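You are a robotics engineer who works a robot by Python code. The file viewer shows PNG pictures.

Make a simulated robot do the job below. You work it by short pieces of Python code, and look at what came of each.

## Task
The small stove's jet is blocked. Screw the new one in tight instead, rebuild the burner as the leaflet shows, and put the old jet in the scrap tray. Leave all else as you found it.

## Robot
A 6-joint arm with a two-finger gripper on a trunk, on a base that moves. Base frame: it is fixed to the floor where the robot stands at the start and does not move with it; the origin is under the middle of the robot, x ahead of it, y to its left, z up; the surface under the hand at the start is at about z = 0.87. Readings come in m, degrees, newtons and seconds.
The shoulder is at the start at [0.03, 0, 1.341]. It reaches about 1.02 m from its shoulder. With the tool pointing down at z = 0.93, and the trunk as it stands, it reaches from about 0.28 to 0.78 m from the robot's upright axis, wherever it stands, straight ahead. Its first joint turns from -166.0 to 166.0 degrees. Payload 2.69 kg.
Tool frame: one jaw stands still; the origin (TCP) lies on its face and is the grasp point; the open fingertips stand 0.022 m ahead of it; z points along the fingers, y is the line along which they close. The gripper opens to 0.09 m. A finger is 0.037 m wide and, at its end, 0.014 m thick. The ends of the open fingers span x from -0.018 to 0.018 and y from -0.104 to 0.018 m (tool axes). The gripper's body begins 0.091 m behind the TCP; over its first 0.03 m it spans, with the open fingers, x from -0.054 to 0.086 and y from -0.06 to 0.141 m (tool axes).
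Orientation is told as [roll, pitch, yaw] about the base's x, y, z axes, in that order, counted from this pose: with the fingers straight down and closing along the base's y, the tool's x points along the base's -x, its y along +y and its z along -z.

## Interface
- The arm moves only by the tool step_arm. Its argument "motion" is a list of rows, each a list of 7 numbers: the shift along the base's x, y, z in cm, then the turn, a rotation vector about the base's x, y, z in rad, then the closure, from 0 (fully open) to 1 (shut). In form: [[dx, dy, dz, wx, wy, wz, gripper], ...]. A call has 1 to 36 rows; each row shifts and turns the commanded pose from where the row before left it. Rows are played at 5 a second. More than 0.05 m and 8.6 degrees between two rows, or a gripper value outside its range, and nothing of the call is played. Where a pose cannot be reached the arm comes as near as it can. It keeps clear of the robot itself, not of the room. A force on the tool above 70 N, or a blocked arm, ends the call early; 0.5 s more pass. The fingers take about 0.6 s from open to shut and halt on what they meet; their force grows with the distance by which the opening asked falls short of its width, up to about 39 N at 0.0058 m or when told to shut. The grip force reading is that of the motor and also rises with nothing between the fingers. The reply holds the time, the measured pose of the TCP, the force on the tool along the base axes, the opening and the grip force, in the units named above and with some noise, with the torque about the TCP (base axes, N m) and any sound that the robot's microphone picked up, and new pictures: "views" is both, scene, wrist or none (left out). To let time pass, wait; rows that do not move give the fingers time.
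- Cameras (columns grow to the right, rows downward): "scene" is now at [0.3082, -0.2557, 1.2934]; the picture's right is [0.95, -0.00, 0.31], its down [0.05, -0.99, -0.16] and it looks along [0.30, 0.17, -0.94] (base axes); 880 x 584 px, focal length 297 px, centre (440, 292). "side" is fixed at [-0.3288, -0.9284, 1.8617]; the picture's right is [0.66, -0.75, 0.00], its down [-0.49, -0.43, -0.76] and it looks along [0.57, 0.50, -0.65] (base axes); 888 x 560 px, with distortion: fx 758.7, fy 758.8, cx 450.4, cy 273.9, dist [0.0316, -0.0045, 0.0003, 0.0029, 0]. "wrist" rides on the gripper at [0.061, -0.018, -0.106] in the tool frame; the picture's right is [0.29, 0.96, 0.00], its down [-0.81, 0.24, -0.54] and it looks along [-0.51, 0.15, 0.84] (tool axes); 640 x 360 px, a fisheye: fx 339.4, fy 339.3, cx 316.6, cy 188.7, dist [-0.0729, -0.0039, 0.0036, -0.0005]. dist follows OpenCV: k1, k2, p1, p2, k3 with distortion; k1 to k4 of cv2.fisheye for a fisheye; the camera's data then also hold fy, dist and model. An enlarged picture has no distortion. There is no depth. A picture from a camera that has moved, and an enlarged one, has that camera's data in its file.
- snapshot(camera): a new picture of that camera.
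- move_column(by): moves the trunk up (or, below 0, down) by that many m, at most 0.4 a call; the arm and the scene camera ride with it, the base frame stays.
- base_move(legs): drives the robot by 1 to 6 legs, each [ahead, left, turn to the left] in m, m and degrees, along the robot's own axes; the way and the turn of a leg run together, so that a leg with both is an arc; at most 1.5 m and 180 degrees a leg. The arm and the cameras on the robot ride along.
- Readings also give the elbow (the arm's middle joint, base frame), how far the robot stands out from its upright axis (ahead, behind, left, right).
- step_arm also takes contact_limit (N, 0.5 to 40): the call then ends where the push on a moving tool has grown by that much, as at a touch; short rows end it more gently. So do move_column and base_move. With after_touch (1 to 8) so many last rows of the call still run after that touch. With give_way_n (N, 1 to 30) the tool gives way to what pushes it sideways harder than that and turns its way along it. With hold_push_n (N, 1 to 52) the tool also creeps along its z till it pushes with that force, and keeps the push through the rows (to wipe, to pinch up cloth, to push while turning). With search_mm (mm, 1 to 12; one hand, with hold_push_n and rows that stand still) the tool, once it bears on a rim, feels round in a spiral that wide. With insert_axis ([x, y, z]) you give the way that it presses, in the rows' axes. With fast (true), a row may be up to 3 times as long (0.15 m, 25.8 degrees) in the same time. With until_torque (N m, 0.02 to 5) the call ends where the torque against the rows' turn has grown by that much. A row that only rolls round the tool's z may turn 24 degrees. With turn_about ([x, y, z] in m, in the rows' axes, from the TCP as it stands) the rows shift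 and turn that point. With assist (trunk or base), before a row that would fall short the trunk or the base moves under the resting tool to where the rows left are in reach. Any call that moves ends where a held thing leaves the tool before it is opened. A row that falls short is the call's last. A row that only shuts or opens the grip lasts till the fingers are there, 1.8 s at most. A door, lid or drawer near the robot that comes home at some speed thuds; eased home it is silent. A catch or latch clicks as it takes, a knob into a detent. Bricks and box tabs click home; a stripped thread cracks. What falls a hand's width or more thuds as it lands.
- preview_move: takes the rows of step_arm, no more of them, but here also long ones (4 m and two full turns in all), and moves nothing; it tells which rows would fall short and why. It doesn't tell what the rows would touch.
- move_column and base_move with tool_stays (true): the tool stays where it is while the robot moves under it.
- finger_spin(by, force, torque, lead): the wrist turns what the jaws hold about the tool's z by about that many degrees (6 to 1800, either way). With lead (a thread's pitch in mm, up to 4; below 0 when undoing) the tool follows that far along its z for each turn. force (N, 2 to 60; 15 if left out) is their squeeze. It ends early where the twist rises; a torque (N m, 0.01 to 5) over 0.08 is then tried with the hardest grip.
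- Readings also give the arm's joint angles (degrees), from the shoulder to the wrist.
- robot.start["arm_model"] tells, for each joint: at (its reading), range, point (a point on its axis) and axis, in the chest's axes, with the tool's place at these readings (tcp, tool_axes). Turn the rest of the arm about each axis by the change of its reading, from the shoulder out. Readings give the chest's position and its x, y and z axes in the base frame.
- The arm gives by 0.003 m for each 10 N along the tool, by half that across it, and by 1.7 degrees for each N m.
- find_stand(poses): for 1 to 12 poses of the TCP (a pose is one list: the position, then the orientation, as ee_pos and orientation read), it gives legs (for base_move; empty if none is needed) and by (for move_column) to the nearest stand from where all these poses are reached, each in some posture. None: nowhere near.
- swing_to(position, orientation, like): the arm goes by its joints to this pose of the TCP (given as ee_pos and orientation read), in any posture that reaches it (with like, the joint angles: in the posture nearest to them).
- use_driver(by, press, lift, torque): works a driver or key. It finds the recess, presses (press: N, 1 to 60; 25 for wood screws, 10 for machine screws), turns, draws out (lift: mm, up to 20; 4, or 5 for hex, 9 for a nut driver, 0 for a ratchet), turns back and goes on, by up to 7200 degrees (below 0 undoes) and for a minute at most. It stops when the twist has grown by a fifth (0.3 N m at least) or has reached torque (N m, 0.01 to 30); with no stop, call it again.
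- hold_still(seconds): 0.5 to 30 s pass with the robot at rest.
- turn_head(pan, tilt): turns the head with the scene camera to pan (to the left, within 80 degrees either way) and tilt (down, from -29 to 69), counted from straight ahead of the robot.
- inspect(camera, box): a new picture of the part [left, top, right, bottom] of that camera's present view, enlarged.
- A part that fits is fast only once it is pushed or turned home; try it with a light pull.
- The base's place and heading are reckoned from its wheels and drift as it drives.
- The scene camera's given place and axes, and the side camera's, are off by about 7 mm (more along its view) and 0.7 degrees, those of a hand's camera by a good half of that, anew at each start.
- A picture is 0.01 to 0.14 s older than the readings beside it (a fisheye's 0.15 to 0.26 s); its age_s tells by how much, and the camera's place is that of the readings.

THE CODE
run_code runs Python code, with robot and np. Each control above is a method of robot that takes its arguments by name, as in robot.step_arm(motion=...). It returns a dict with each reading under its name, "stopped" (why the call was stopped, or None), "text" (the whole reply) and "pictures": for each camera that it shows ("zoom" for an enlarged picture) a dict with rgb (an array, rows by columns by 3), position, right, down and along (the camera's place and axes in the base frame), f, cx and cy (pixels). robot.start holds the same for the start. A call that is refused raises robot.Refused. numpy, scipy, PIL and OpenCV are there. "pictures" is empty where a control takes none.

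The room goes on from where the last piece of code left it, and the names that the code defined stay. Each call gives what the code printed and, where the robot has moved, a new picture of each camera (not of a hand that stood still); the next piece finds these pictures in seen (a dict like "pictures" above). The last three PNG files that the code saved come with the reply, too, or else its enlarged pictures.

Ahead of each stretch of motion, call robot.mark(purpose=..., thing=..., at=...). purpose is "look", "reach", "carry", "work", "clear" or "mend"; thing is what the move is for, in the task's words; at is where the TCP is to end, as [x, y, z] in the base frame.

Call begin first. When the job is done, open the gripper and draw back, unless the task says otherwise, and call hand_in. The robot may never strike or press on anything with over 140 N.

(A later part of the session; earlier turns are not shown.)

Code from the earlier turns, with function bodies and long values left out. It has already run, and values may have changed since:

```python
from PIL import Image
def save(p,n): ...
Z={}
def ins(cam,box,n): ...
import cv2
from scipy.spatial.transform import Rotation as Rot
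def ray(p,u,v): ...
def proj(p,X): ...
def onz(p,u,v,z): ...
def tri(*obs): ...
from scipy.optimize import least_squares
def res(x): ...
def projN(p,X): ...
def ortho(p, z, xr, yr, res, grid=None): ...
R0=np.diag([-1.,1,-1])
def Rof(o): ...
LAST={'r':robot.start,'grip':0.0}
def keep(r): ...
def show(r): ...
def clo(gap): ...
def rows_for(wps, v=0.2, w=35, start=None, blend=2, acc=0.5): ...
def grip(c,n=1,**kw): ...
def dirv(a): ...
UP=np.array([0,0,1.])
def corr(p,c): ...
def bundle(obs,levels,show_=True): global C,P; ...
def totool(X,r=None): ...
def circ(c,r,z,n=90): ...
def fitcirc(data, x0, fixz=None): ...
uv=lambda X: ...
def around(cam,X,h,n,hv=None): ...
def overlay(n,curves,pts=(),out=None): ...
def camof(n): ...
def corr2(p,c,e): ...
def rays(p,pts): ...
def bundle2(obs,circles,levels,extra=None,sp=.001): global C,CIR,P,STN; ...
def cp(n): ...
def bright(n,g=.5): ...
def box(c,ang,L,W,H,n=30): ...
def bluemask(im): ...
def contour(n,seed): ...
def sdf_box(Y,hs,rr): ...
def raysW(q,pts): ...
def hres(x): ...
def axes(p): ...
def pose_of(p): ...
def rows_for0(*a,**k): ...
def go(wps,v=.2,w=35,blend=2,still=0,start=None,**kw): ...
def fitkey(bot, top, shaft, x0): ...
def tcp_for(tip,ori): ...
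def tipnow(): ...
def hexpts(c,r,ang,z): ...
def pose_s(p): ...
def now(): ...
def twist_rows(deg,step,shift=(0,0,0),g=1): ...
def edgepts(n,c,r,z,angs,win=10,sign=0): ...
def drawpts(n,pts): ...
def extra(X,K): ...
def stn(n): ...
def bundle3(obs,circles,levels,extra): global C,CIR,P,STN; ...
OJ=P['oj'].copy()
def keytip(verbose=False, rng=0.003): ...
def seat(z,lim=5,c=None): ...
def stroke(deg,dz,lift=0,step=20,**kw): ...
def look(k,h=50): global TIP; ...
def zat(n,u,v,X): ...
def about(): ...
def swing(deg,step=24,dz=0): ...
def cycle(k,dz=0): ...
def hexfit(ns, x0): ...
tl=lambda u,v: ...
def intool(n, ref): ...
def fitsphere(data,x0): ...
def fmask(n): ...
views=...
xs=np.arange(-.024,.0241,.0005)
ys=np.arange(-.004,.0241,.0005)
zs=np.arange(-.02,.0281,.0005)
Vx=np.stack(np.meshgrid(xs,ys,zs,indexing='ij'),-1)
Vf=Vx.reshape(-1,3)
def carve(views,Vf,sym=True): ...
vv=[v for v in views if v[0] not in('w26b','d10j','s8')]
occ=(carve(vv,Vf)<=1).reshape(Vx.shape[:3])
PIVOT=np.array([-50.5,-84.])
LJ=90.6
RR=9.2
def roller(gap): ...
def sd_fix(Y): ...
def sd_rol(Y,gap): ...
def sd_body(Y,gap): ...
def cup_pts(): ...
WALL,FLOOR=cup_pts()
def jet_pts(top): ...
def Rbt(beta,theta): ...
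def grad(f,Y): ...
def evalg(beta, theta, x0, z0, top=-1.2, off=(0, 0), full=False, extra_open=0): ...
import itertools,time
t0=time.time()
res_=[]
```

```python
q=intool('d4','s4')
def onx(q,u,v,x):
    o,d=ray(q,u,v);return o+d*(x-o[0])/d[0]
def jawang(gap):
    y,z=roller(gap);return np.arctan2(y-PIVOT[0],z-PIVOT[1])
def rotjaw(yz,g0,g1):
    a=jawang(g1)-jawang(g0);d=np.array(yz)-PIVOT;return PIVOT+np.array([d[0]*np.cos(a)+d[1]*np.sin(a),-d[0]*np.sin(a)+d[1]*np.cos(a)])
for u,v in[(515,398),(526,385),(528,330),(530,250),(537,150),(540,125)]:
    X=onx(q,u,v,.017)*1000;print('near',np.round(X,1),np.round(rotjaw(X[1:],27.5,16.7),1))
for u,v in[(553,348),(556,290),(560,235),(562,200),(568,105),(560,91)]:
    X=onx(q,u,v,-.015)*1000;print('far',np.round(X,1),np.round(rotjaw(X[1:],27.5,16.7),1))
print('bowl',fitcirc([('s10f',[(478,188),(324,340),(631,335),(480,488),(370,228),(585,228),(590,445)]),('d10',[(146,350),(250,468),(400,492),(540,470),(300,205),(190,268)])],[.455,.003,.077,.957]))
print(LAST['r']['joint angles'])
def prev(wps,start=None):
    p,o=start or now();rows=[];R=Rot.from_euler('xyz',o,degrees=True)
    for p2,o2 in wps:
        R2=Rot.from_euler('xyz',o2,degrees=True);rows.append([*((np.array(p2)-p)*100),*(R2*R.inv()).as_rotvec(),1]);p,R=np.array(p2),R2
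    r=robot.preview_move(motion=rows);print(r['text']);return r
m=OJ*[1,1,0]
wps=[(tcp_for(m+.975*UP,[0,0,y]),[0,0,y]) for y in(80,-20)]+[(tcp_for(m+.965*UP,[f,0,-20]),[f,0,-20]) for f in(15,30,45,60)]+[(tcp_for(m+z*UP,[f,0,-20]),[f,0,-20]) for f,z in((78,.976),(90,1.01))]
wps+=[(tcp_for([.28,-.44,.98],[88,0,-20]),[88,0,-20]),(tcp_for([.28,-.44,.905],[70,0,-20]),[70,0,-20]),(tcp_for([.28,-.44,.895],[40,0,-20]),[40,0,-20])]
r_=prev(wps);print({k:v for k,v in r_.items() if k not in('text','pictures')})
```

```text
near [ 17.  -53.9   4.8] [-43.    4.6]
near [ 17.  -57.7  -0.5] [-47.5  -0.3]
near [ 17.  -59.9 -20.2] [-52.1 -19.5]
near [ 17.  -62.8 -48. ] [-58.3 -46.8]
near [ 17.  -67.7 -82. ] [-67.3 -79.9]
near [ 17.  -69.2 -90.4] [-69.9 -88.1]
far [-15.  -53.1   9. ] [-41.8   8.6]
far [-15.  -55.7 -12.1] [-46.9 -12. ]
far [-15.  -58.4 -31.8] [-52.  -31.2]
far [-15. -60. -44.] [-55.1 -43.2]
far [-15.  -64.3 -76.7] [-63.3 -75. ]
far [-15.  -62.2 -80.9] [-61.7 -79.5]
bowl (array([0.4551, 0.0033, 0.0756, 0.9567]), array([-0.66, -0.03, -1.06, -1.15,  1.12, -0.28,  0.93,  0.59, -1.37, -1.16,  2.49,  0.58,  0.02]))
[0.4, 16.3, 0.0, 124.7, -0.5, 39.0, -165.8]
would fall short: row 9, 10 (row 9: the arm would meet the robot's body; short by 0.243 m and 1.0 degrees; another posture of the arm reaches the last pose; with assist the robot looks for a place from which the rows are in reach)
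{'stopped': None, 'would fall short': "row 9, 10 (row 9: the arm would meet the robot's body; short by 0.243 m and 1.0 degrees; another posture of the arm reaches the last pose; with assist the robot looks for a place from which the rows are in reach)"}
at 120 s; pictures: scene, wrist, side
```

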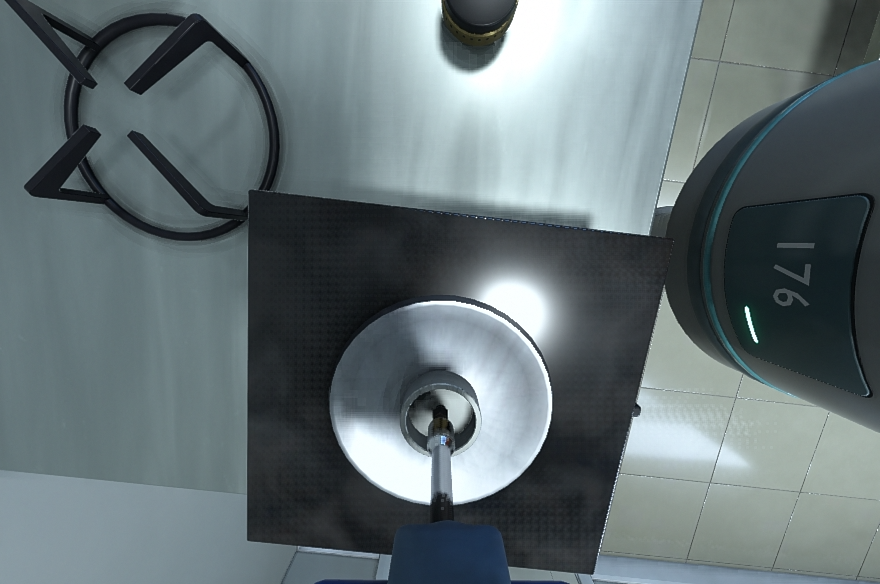

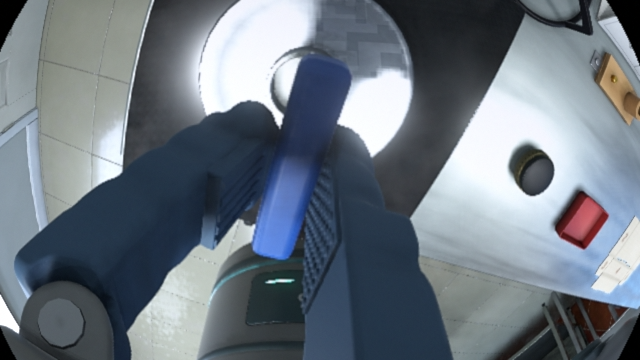

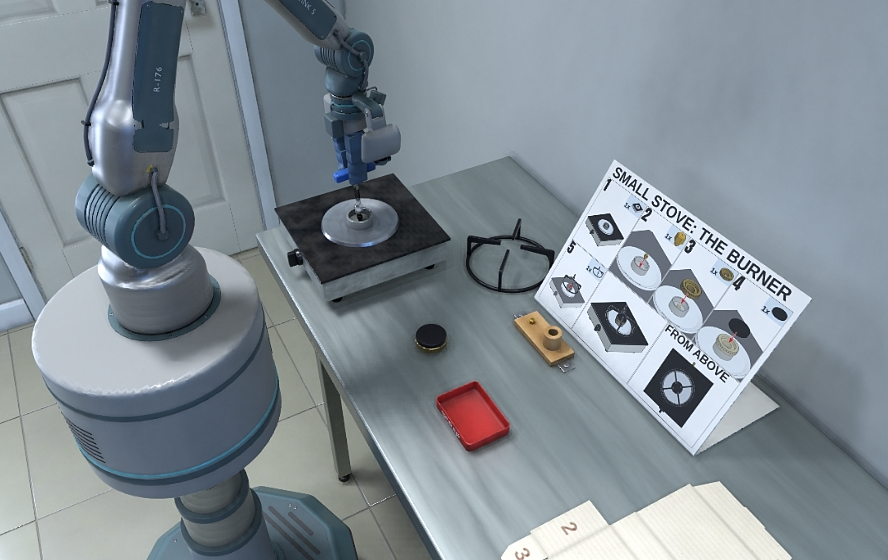

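```python
AM=robot.start['arm_model'];JI=[0,1,3,4,5,6]
CH=np.array([.0024,-.0002,1.2051])
def fk(q,ch=None):
    ch=CH if ch is None else ch
    R=np.eye(3);t=np.zeros(3);pts=[]
    for i in JI:
        a=np.array(AM['axis'][i]);p=np.array(AM['point'][i]);pts.append(R@p+t+ch)
        Ri=Rot.from_rotvec(a/np.linalg.norm(a)*np.radians(q[i]-AM['at'][i])).as_matrix();t=t+R@(p-Ri@p);R=R@Ri
    return R@AM['tcp']+t+ch,R@np.array(AM['tool_axes']).T,pts
q0=np.array(LAST['r']['joint angles']);p,R,pts=fk(q0);print(p,now()[0],Rot.from_matrix(R@R0.T).as_euler('xyz',degrees=True))
def ik(p,R,q,ch=None):
    q=np.array(q,float)
    def res(x):
        qq=q.copy();qq[JI]=x;a,b,_=fk(qq,ch);return np.r_[(a-p)*10,Rot.from_matrix(b@R.T).as_rotvec()]
    s=least_squares(res,q[JI],x_scale=50);q[JI]=s.x;return q,np.linalg.norm(s.fun)
def trace(wps,q=None,ch=None,n=4):
    q=np.array(LAST['r']['joint angles']) if q is None else q
    from scipy.spatial.transform import Slerp
    p,R,_=fk(q,ch)
    for p2,o2 in wps:
        R2=Rof(o2);sl=Slerp([0,1],Rot.from_matrix([R,R2]))
        for s in np.linspace(0,1,n+1)[1:]:q,e=ik(p+(np.array(p2)-p)*s,sl(s).as_matrix(),q,ch)
        p,R=np.array(p2),R2;pts=fk(q,ch)[2]
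        print(np.round(o2,0),'q',np.round(q[JI],0),'err%.3f'%e,'elbow',np.round(pts[2],2),'wrist',np.round(pts[4],3))
    return q
trace(wps)
S_=Z['s15f'];print('tray',[np.round(onz(cp('s15f'),u,v,.892),4) for u,v in[(275,55),(430,55),(430,178),(282,175)]])
X,e=tri((cp('s15f'),429,57),(cp('d_tray'),230,184));print(X,e)
X,e=tri((cp('s15f'),428,176),(cp('d_tray'),449,92));print(X,e)
```

```text
[ 0.4484 -0.002   1.0806] [ 0.4513 -0.0031  1.0772] [  0.3859   0.19   165.7915]
[ 0  0 80] q [ -1.  17. 125.   0.  38. -80.] err0.000 elbow [0.19 0.   1.58] wrist [0.447 0.007 1.312]
[  0   0 -20] q [ -1.  18. 123.   0.  39.  21.] err0.000 elbow [0.19 0.01 1.58] wrist [0.459 0.01  1.312]
[ 15   0 -20] q [ 11.  18. 128.  27.  35. -13.] err0.000 elbow [ 0.19 -0.03  1.58] wrist [ 0.429 -0.072  1.293]
[ 30   0 -20] q [ 22.  21. 130.  49.  42. -43.] err0.000 elbow [ 0.2  -0.07  1.57] wrist [ 0.401 -0.149  1.261]
[ 45   0 -20] q [ 32.  29. 129.  60.  53. -63.] err0.000 elbow [ 0.23 -0.12  1.54] wrist [ 0.377 -0.216  1.209]
[ 60   0 -20] q [ 40.  40. 125.  63.  66. -75.] err0.000 elbow [ 0.25 -0.18  1.49] wrist [ 0.358 -0.268  1.14 ]
[ 78   0 -20] q [ 44.  53. 119.  64.  82. -82.] err0.000 elbow [ 0.28 -0.24  1.42] wrist [ 0.344 -0.306  1.054]
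[ 90   0 -20] q [ 46.  58. 116.  65.  93. -85.] err0.000 elbow [ 0.29 -0.26  1.39] wrist [ 0.341 -0.314  1.018]
[ 88   0 -20] q [ 81.  99.  12.  56. 140. -39.] err0.086 elbow [ 0.09 -0.39  1.1 ] wrist [ 0.153 -0.747  1.009]
[ 70   0 -20] q [ 79. 107.  -8.  46. 138. -41.] err0.000 elbow [ 0.1  -0.37  1.05] wrist [ 0.174 -0.736  1.028]
[ 40   0 -20] q [ 74. 119. -52.  37. 141. -31.] err0.000 elbow [ 0.12 -0.32  0.98] wrist [ 0.21  -0.639  1.159]
tray [array([ 0.2224, -0.4769,  0.892 ]), array([ 0.2583, -0.3751,  0.892 ]), array([ 0.3349, -0.4023,  0.892 ]), array([ 0.2967, -0.505 ,  0.892 ])]
[ 0.2598 -0.377   0.8924] [0.0008, 0.0008]
[ 0.3319 -0.4023  0.8889] [0.001, 0.001]
at 120 s; pictures: none, as the robot has not moved
```

```python
robot.mark(purpose='reach',thing='old jet',at=tcp_for(OJ-.0065*UP,[0,0,-20]).tolist())
r=swing(-180,dz=-.003);TIP=keytip();print(TIP)
c=OJ+[.0004,.0003,0];t=tipnow();d=np.array([c[0],c[1],.9571+.0018])-t
p,o=now();w=(Rot.from_euler('xyz',[0,0,o[2]],degrees=True)*Rot.from_euler('xyz',o,degrees=True).inv()).as_rotvec()
rows=[[d[0]*100,d[1]*100,-.2,*w,1]]+[[0,0,(d[2]*100+.2)/4,0,0,0,1]]*3+[[0,0,(d[2]*100+.2)/4,0,0,np.radians(-6),1]]
r=keep(robot.step_arm(motion=rows,turn_about=about(),contact_limit=6));show(r);print(now(),tipnow()-OJ)
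```

```text
t 122.0 pos [0.4586, 0.0123, 1.0744] ori [0.3, -0.2, -14.1] F [-0.4, 0.3, -0.6] T [-0.02, 0.03, 0.04] gap 0.0167 gf 39.0 stopped None J [-1.4, 17.3, 0.0, 123.8, 0.3, 38.4, 15.2]
    ["joints allow a turn about the tool's z of: [150.0, -180.0]"]
  tip [-0.0007 -0.      0.0099]
[ 0.002  -0.0071  0.0994]
t 123.4 pos [0.4604, 0.0107, 1.0586] ori [-0.1, 0.2, -20.2] F [-1.1, -1.0, -1.5] T [-0.04, 0.13, -0.02] gap 0.0167 gf 39.3 stopped None J [-1.4, 19.6, 0.0, 123.7, -0.1, 36.8, 21.7]
    ["joints allow a turn about the tool's z of: [150.0, -190.0]"]
(array([0.46  , 0.0096, 1.0579]), array([ -0.1647,   0.2009, -20.2574])) [ 0.0004 -0.     -0.0066]
at 123 s; pictures: scene, wrist, side, 299_zoom.png
```

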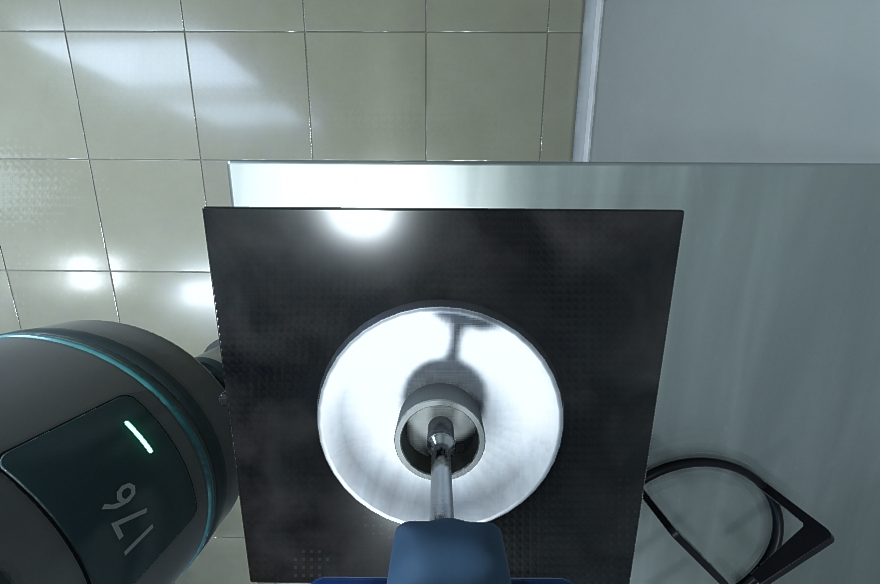

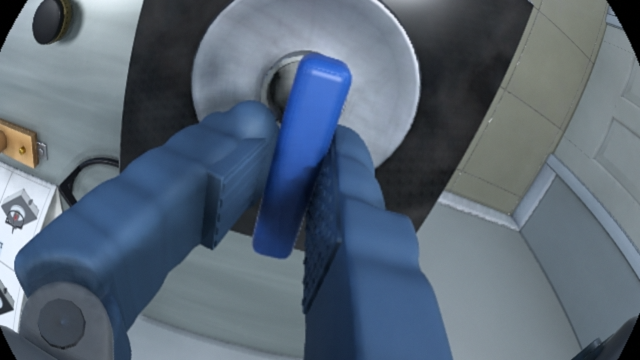

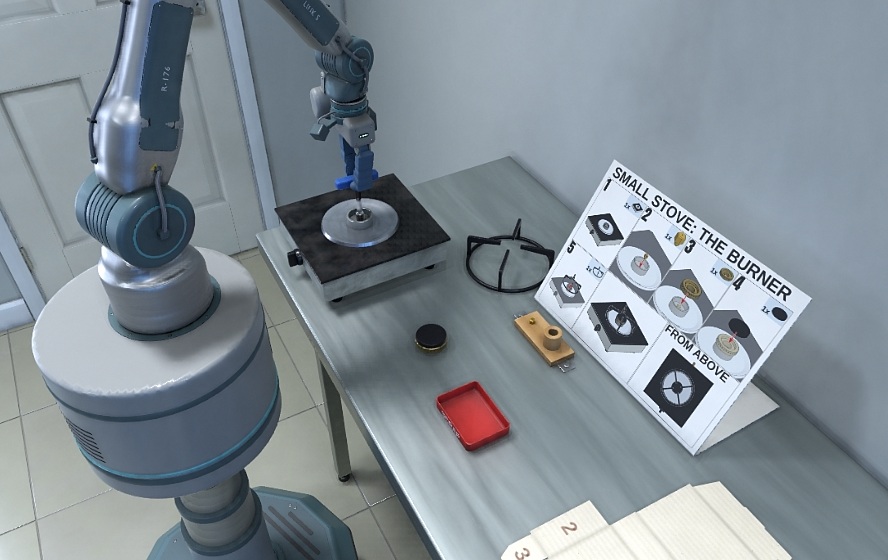

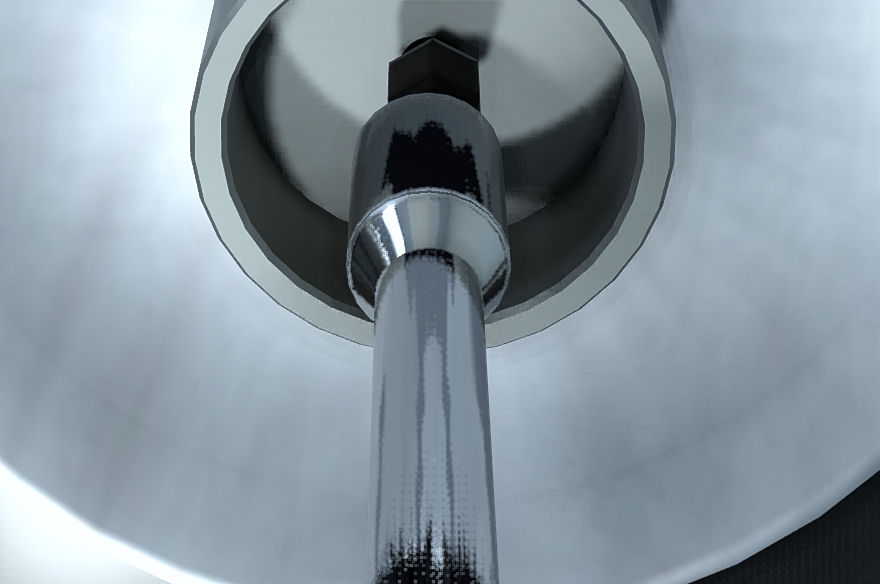

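```python
FL=.9571
def tilt_path(wps,org,yaw,step=3.,dstep=.003,still=1,**kw):
    # wps: (lean deg, a mm along the heading, z mm[, lateral mm]) of the socket's mouth, relative to org
    from scipy.spatial.transform import Slerp
    p,o=now();t=p+Rof(o)@TIP;R=Rot.from_euler('xyz',o,degrees=True);piv=(Rof(o)@(TIP+[.0003,-.0008,0])).tolist();rows=[]
    for wp in wps:
        y2=wp[4] if len(wp)>4 else yaw
        t2=np.array(org)+dirv(yaw+90)*wp[1]/1000+UP*wp[2]/1000+(dirv(yaw)*wp[3]/1000 if len(wp)>3 else 0)
        R2=Rot.from_euler('xyz',[wp[0],0,y2],degrees=True);w=(R2*R.inv()).as_rotvec()
        n=int(max(1,np.ceil(np.degrees(np.linalg.norm(w))/step),np.ceil(np.linalg.norm(t2-t)/dstep)))
        rows+=[[*((t2-t)*100/n),*(w/n),1]]*n;t,R=t2,R2
    rows+=[[0]*6+[1]]*still
    r=keep(robot.step_arm(motion=rows,turn_about=piv,**kw));show(r);return r
def where(org,yaw):
    p,o=now();t=p+Rof(o)@TIP-org;print('  mouth: lean %.1f pitch %.1f yaw %.1f a %.1f z %.1f lat %.1f'%(*o,t@dirv(yaw+90)*1000,t[2]*1000,t@dirv(yaw)*1000),'TIP',TIP)
CUP=OJ*[1,1,0]+FL*UP
def lookcup(k,yaw=-20,h=55):
    global TIP
    TIP=keytip(True);where(CUP,yaw);t=tipnow()
    around('scene',t,h,'s%d'%k);n='s%d'%k;Z[n+'o']=dict(Z[n]);Z[n+'o']['rgb']=(255*(Z[n]['rgb']/255.)**.6).astype(np.uint8)
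    overlay(n+'o',[circ(OJ,.0224,.9708,60),circ(OJ,.0218,FL,30),circ(OJ,.0035,FL,12)])
robot.mark(purpose='work',thing='old jet (scoop it up with the socket)',at=tcp_for(CUP+.0145*dirv(70)+.055*UP,[90,0,-20]).tolist())
r=tilt_path([(15,-.7,3.5,.3),(30,-2.6,5.4,.2)],CUP,-20,contact_limit=6);lookcup(27)
around('side',OJ+.008*UP,16,'d27');bright('d27',.6)
```

```text
t 125.8 pos [0.448, -0.0222, 1.0595] ori [20.6, -0.3, -20.1] F [0.7, 1.4, -0.3] T [-0.01, 0.0, 0.01] gap 0.0167 gf 39.1 stopped stopped in row 9: the force on the tool changed by as much as was asked; the commanded pose now lies on the row's line, as far along as the tool got J [14.6, 18.2, 0.0, 129.5, 37.0, 35.6, -25.8]
    ["joints allow a turn about the tool's z of: [200.0, -140.0]", "stopped in row 9: the force on the tool changed by as much as was asked; the commanded pose now lies on the row's line, as far along as the tool got"]
  mouth: lean 20.6 pitch -0.4 yaw -20.0 a 1.3 z 5.3 lat -0.3 TIP [ 0.0024 -0.0072  0.0994]
at 126 s; pictures: scene, wrist, side, s27.png, s27o.png, d27.png
```

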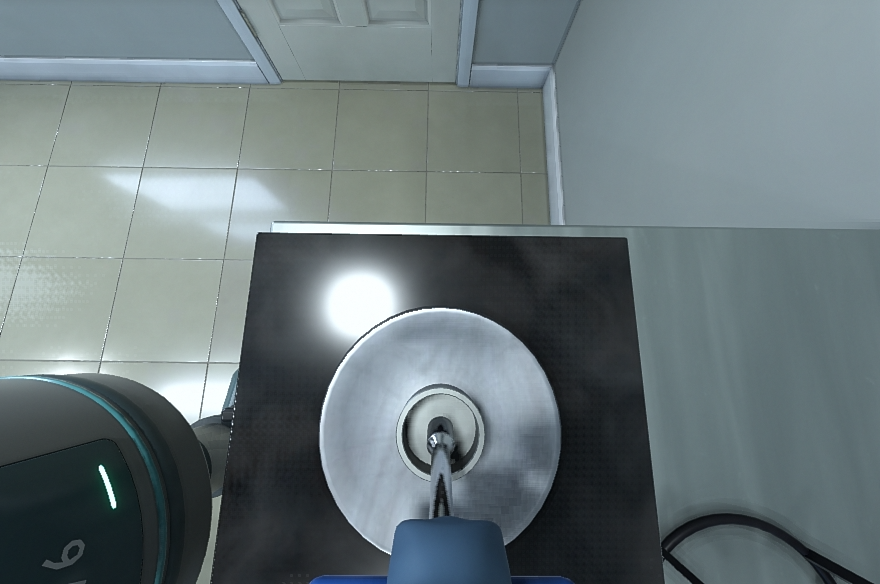

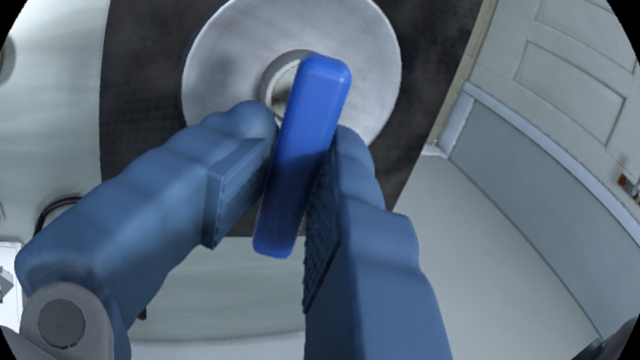

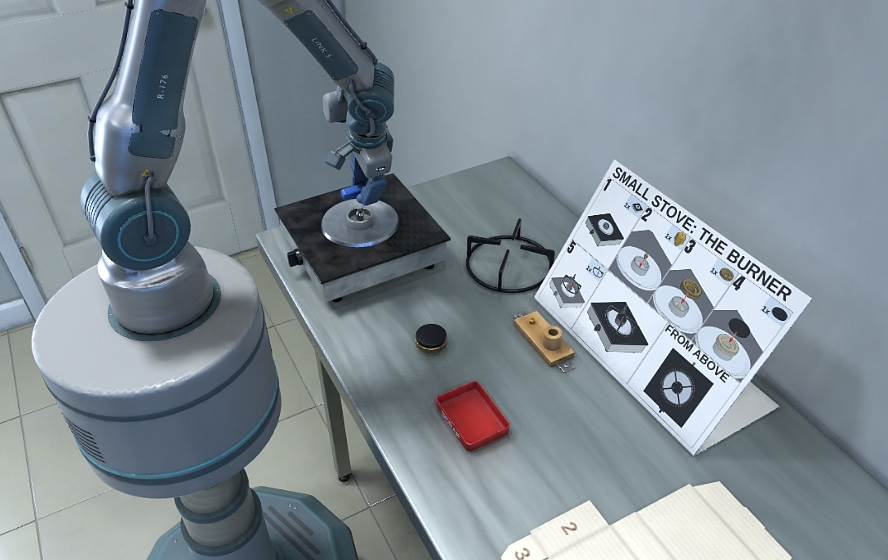

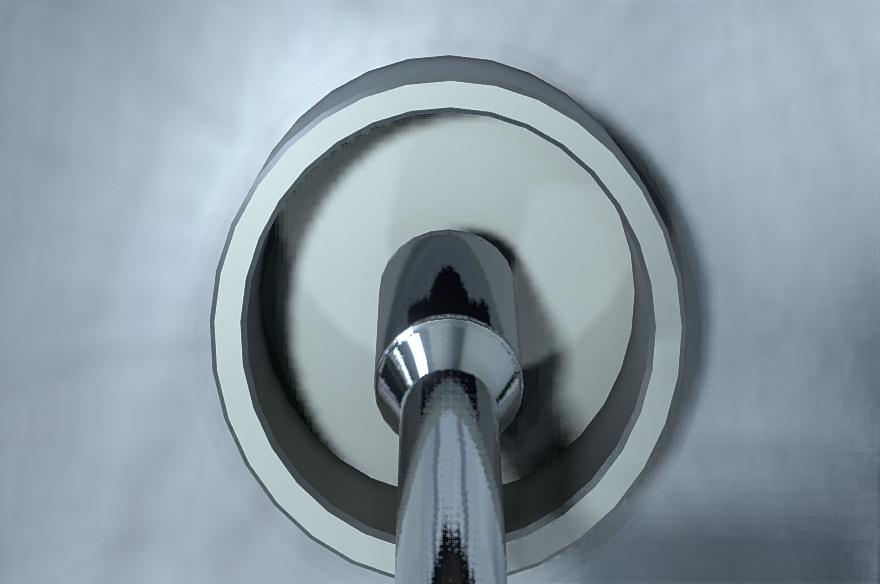

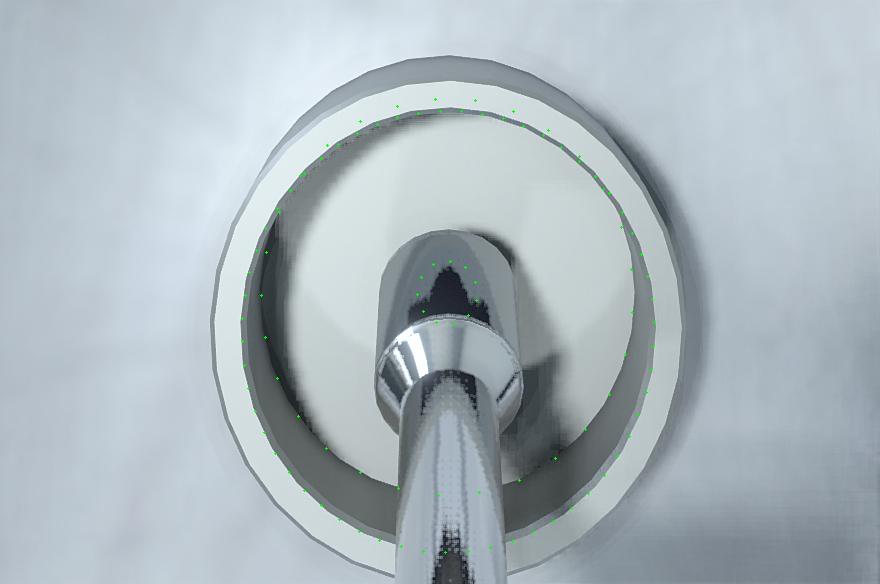

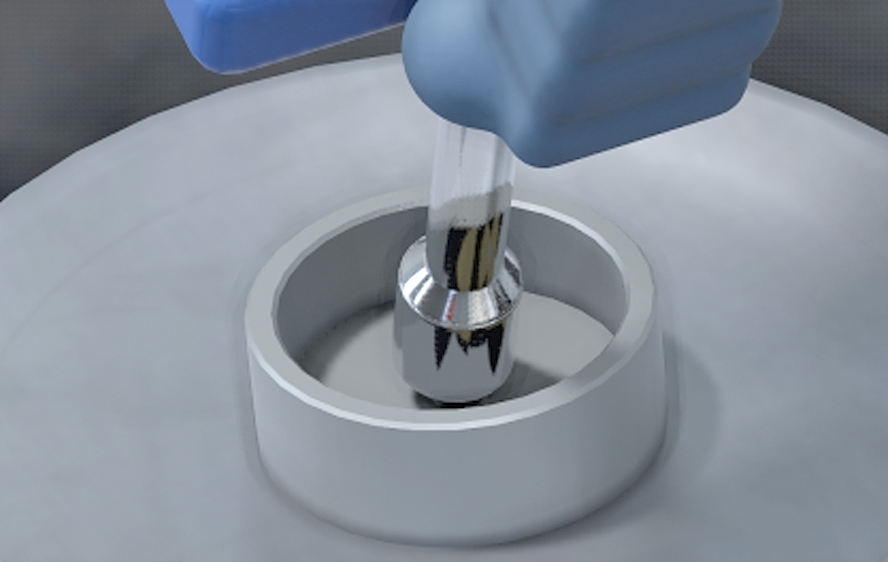

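```python
n='d27';im=(255*(Z[n]['rgb']/255.)**.35).astype(np.uint8)[330:430,380:540];im=cv2.resize(im,None,fx=6,fy=6,interpolation=cv2.INTER_CUBIC)
im2=im.copy();q=cp(n);p,o=now();R=Rof(o);t=tipnow()
a=np.linspace(0,2*np.pi,60)
for col,c in(((0,255,0),t+.0078*(np.cos(a)[:,None]*R[:,0]+np.sin(a)[:,None]*R[:,1])),((255,0,0),circ(OJ,.0035,FL,40)),((0,0,255),np.array(hexpts(OJ,.00575,10,FL+.0042)))):
    for u,v in projN(q,c):cv2.circle(im2,(int((u-380)*6+2.5),int((v-330)*6+2.5)),3,col,-1)
Image.fromarray(np.vstack([im,im2])).save('a.png')
print(LAST['r']['text'])
```

```text
t: 125.8
ee_pos: [0.448, -0.0222, 1.0595]
orientation: [20.6, -0.3, -20.1]
wrist_force: [0.7, 1.4, -0.3]
wrist_torque: [-0.01, 0.0, 0.01]
finger_gap: 0.0167
finger_force: 39.1
joint angles: [14.6, 18.2, 0.0, 129.5, 37.0, 35.6, -25.8]
elbow: [0.1895, -0.0427, 1.5802]
joints allow a turn about the tool's z of: [200.0, -140.0]
trunk travel left (down, up): [-0.274, 0.266]
robot x, y, heading: [-0.0046, 0.0014, 0.0]
stands out: [0.519, 0.27, 0.27, 0.27]
chest position: [0.0023, -0.0003, 1.2052]
chest axes: [[1.0, -0.0001, -0.0023], [0.0001, 1.0, 0.0001], [0.0023, -0.0001, 1.0]]
head pan, tilt: [0.1, 10.1]
stopped in row 9: the force on the tool changed by as much as was asked; the commanded pose now lies on the row's line, as far along as the tool got
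at 126 s; pictures: a.png
```

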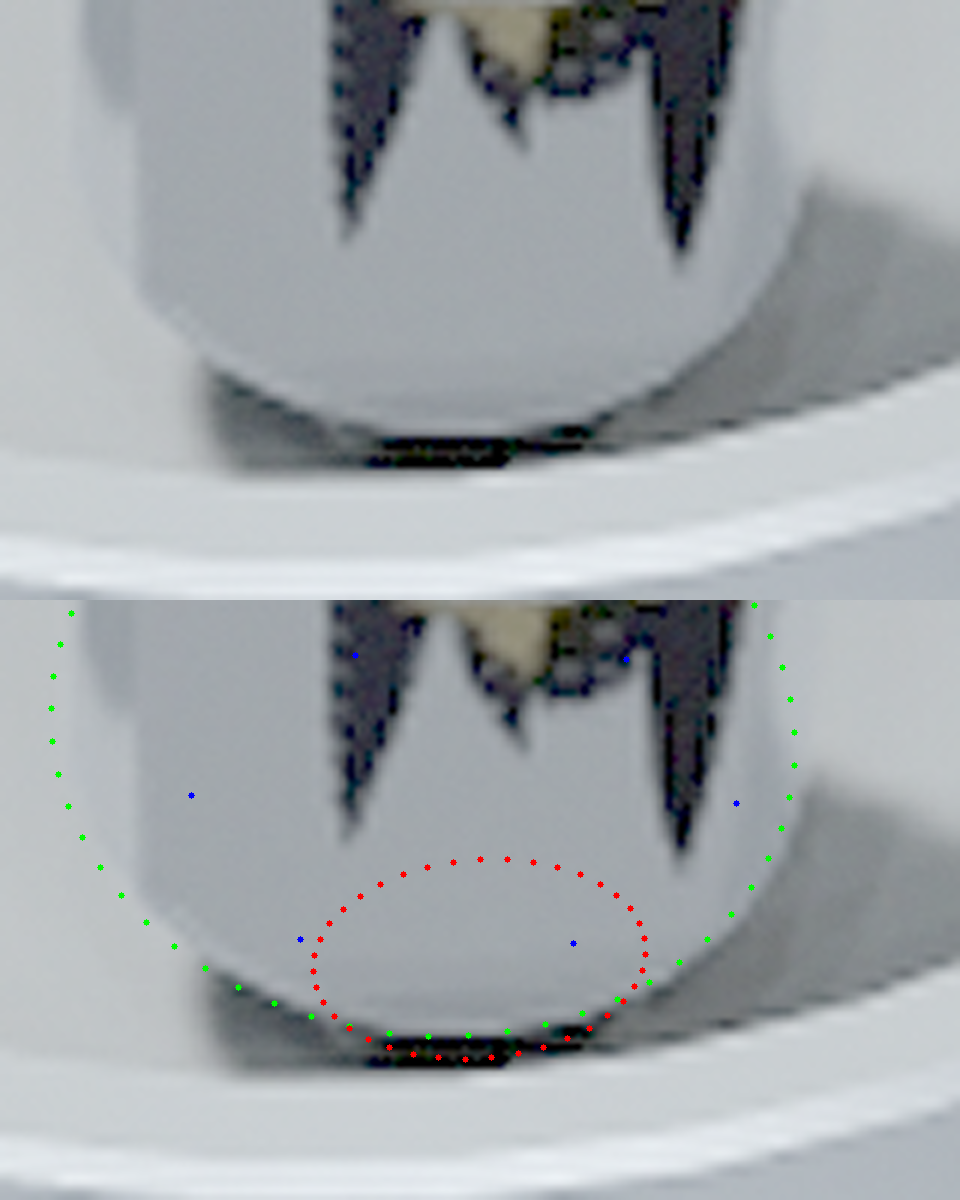

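```python
LB=np.array([.5788,-.3449,.8718]);LT=np.array([.7195,-.3887,1.1367]);ev=(LT-LB)/np.linalg.norm(LT-LB);eh=dirv(250.3);ev-=eh*(ev@eh);ev/=np.linalg.norm(ev)
def rect(n,hr,vr,res):
    hs=np.arange(*hr,res);vs=np.arange(vr[1],vr[0],-res);Hh,Vv=np.meshgrid(hs,vs)
    uv=projN(cp(n),LB+Hh.reshape(-1,1)*eh+Vv.reshape(-1,1)*ev).astype(np.float32)
    return cv2.remap(Z[n]['rgb'],uv[:,0].reshape(Hh.shape),uv[:,1].reshape(Hh.shape),cv2.INTER_CUBIC)
def lf(n,u,v):
    o,d=ray(cp(n),u,v);N=np.cross(eh,ev);X=o+d*((LB-o)@N)/(d@N);return (X-LB)@eh,(X-LB)@ev
ins('side',[662,222,698,258],'dL1');ins('side',[622,240,668,286],'dL2')
h,v=lf('dL1',444,281);A=rect('dL1',(h-.02,h+.02),(v-.02,v+.02),.00006)
h,v=lf('dL2',444,281);B=rect('dL2',(h-.028,h+.028),(v-.028,v+.028),.000084)
Image.fromarray(np.hstack([A[:660],B[:660]])).save('a.png')
```

```text
at 126 s; pictures: dL1.png, dL2.png, a.png
```

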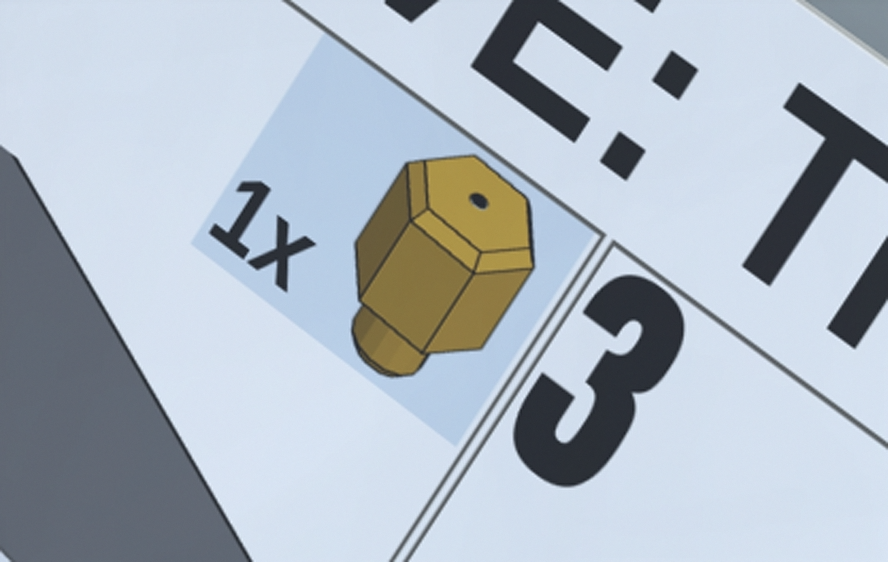

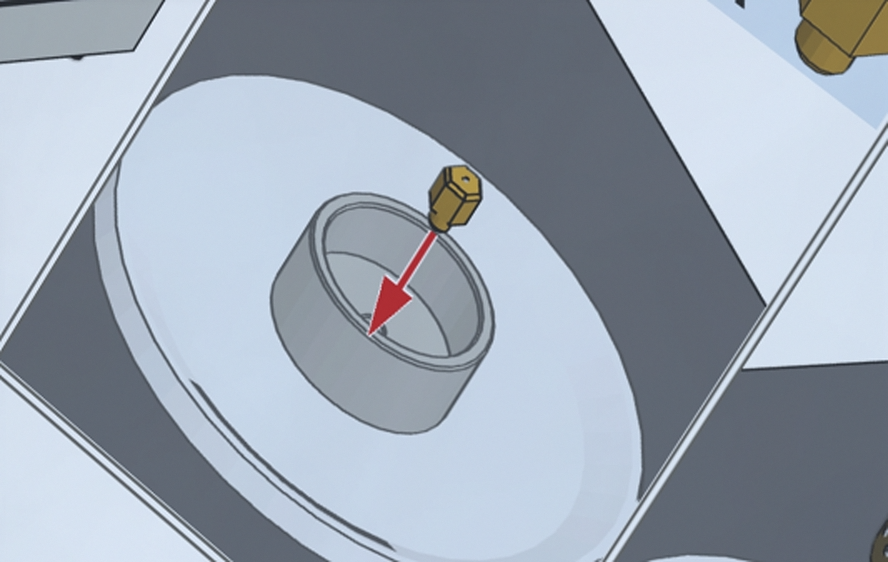

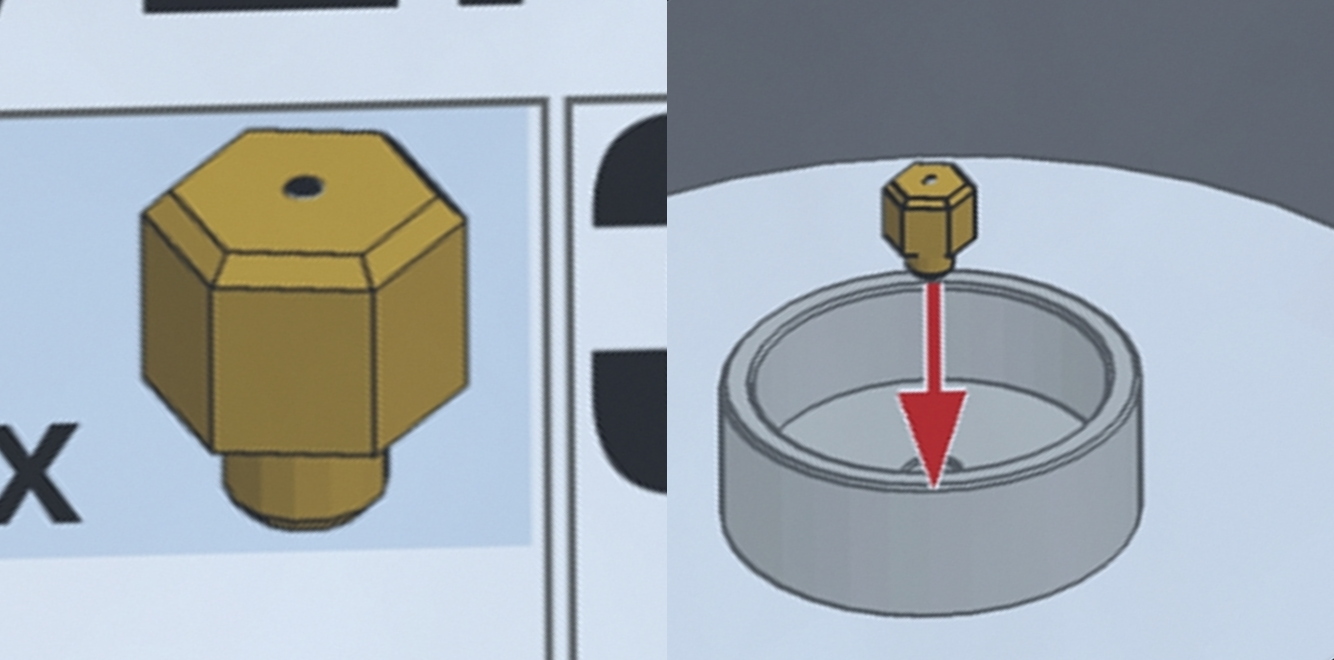

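```python
r=tilt_path([(20.6,7.5,5.3,0)],CUP,-20,dstep=.0015,contact_limit=3);lookcup(28)
around('side',OJ+.008*UP,16,'d28');bright('d28',.5)
```

```text
t 127.0 pos [0.4483, -0.0216, 1.058] ori [20.7, 0.0, -19.9] F [0.2, 0.7, 0.4] T [-0.14, 0.05, 0.01] gap 0.0167 gf 39.1 stopped stopped in row 3: the force on the tool changed by as much as was asked; the commanded pose now lies on the row's line, as far along as the tool got J [14.6, 18.4, 0.0, 129.2, 36.9, 36.1, -25.6]
    ["joints allow a turn about the tool's z of: [200.0, -140.0]", "stopped in row 3: the force on the tool changed by as much as was asked; the commanded pose now lies on the row's line, as far along as the tool got"]
  mouth: lean 20.7 pitch 0.0 yaw -20.0 a 1.4 z 5.2 lat -0.3 TIP [ 0.0024 -0.0073  0.0994]
at 127 s; pictures: scene, wrist, side, s28.png, s28o.png, d28.png
```

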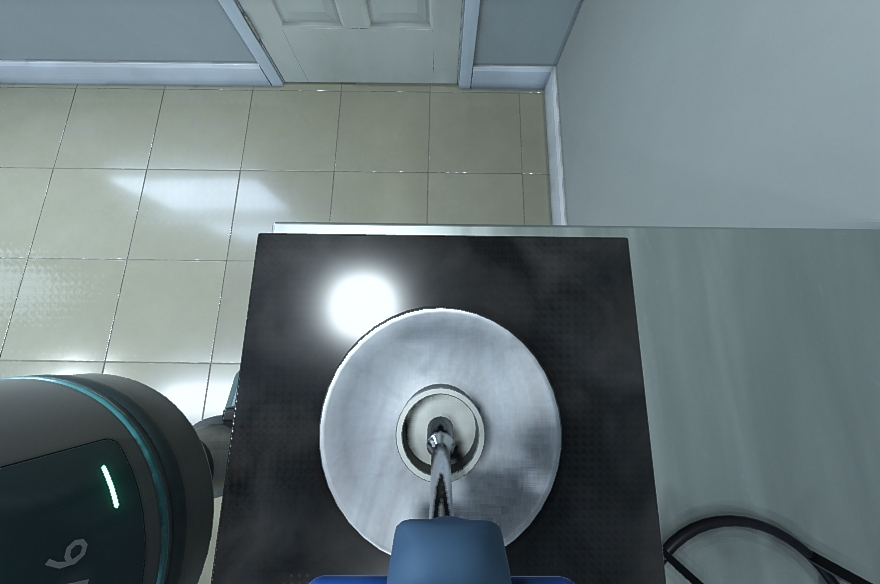

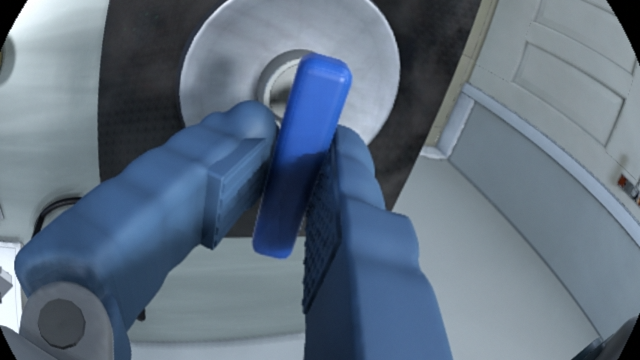

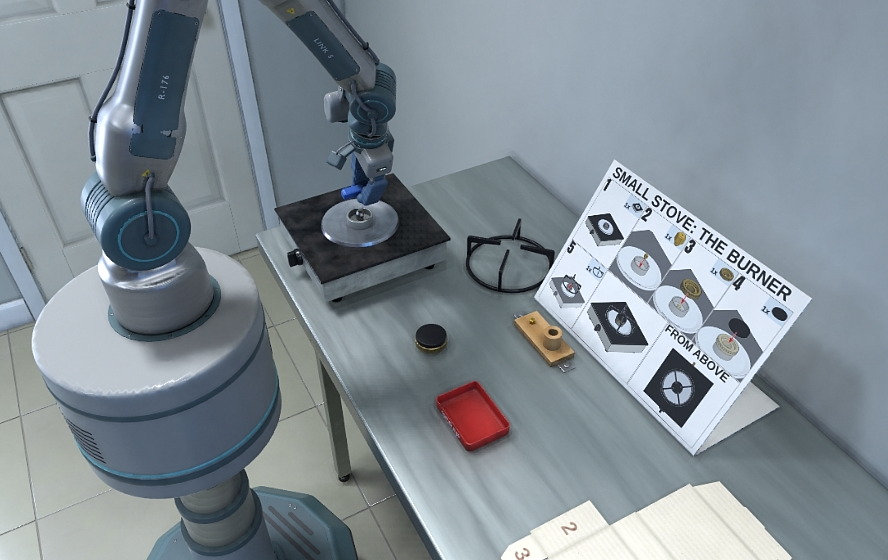

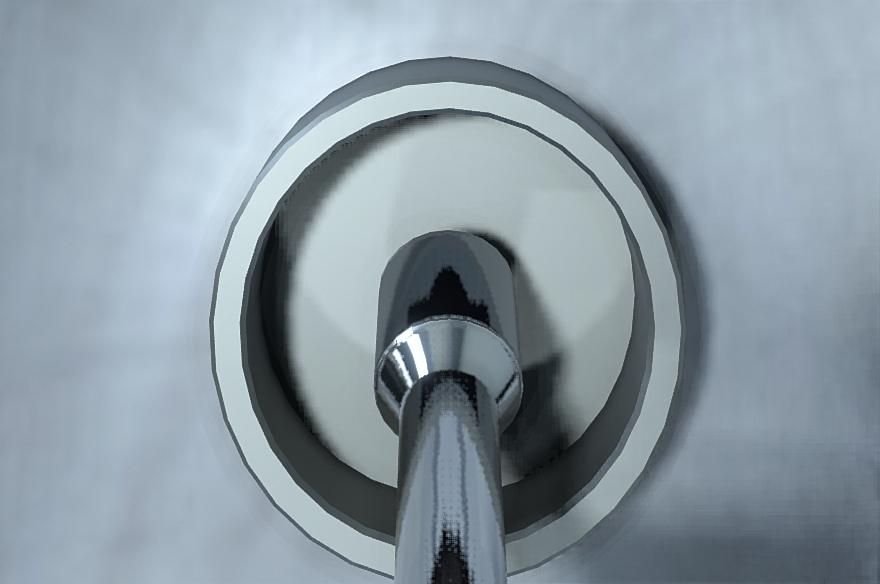

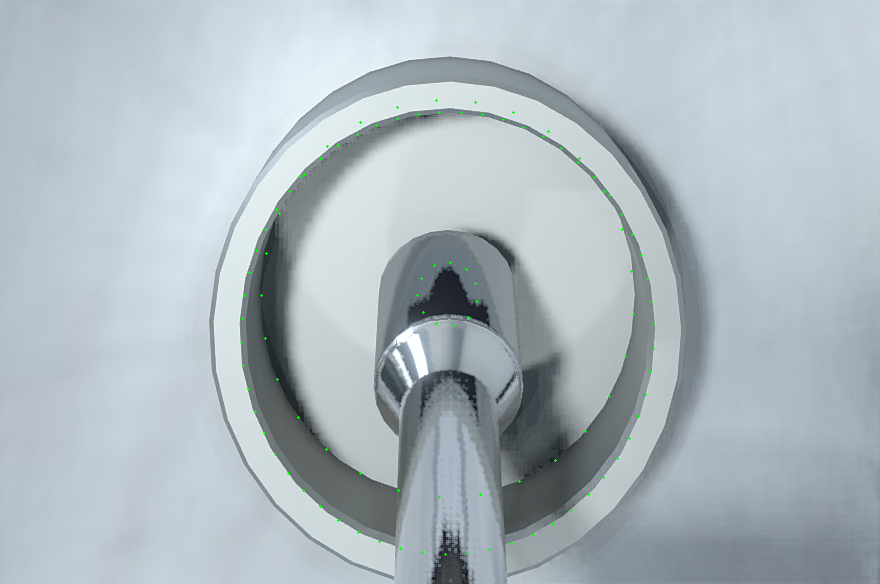

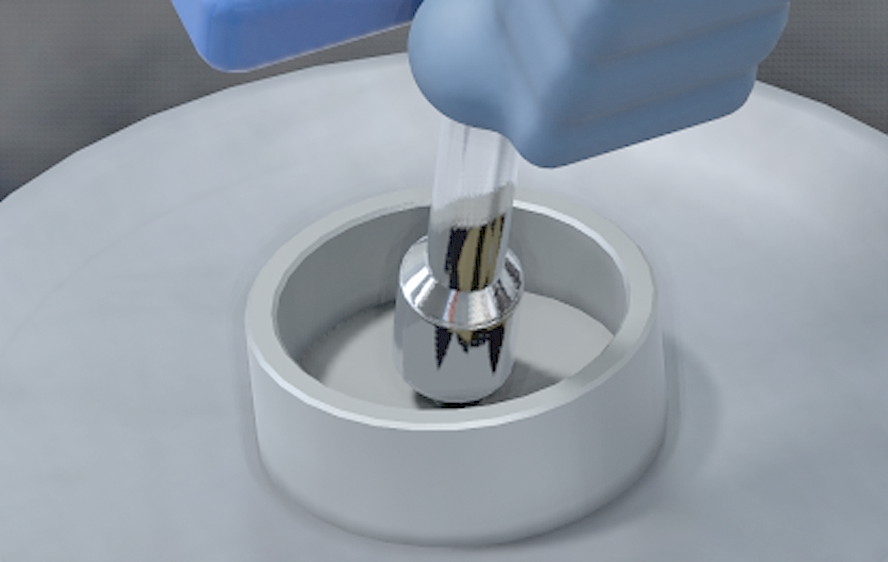

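```python
robot.mark(purpose='mend',thing='old jet (still in its last thread)',at=tcp_for(CUP+.004*UP,[0,0,-20]).tolist())
r=tilt_path([(10,.6,4.6,0),(0,.2,4.0,0)],CUP,-20,step=3.5,still=2);TIP=keytip();where(CUP,-20)
```

```text
t 128.9 pos [0.4604, 0.0109, 1.0614] ori [0.1, 0.2, -19.7] F [-2.9, 0.5, -0.6] T [0.05, 0.26, -0.02] gap 0.0167 gf 39.3 stopped None J [-1.2, 19.3, 0.0, 123.5, 0.3, 37.2, 20.8]
    ['mean force: [-2.94, 0.12, -0.28]', "joints allow a turn about the tool's z of: [150.0, -190.0]"]
  mouth: lean 0.0 pitch 0.2 yaw -19.9 a -0.1 z 3.9 lat -0.0 TIP [ 0.0027 -0.0071  0.0994]
at 129 s; pictures: scene, wrist, side, 333_zoom.png
```

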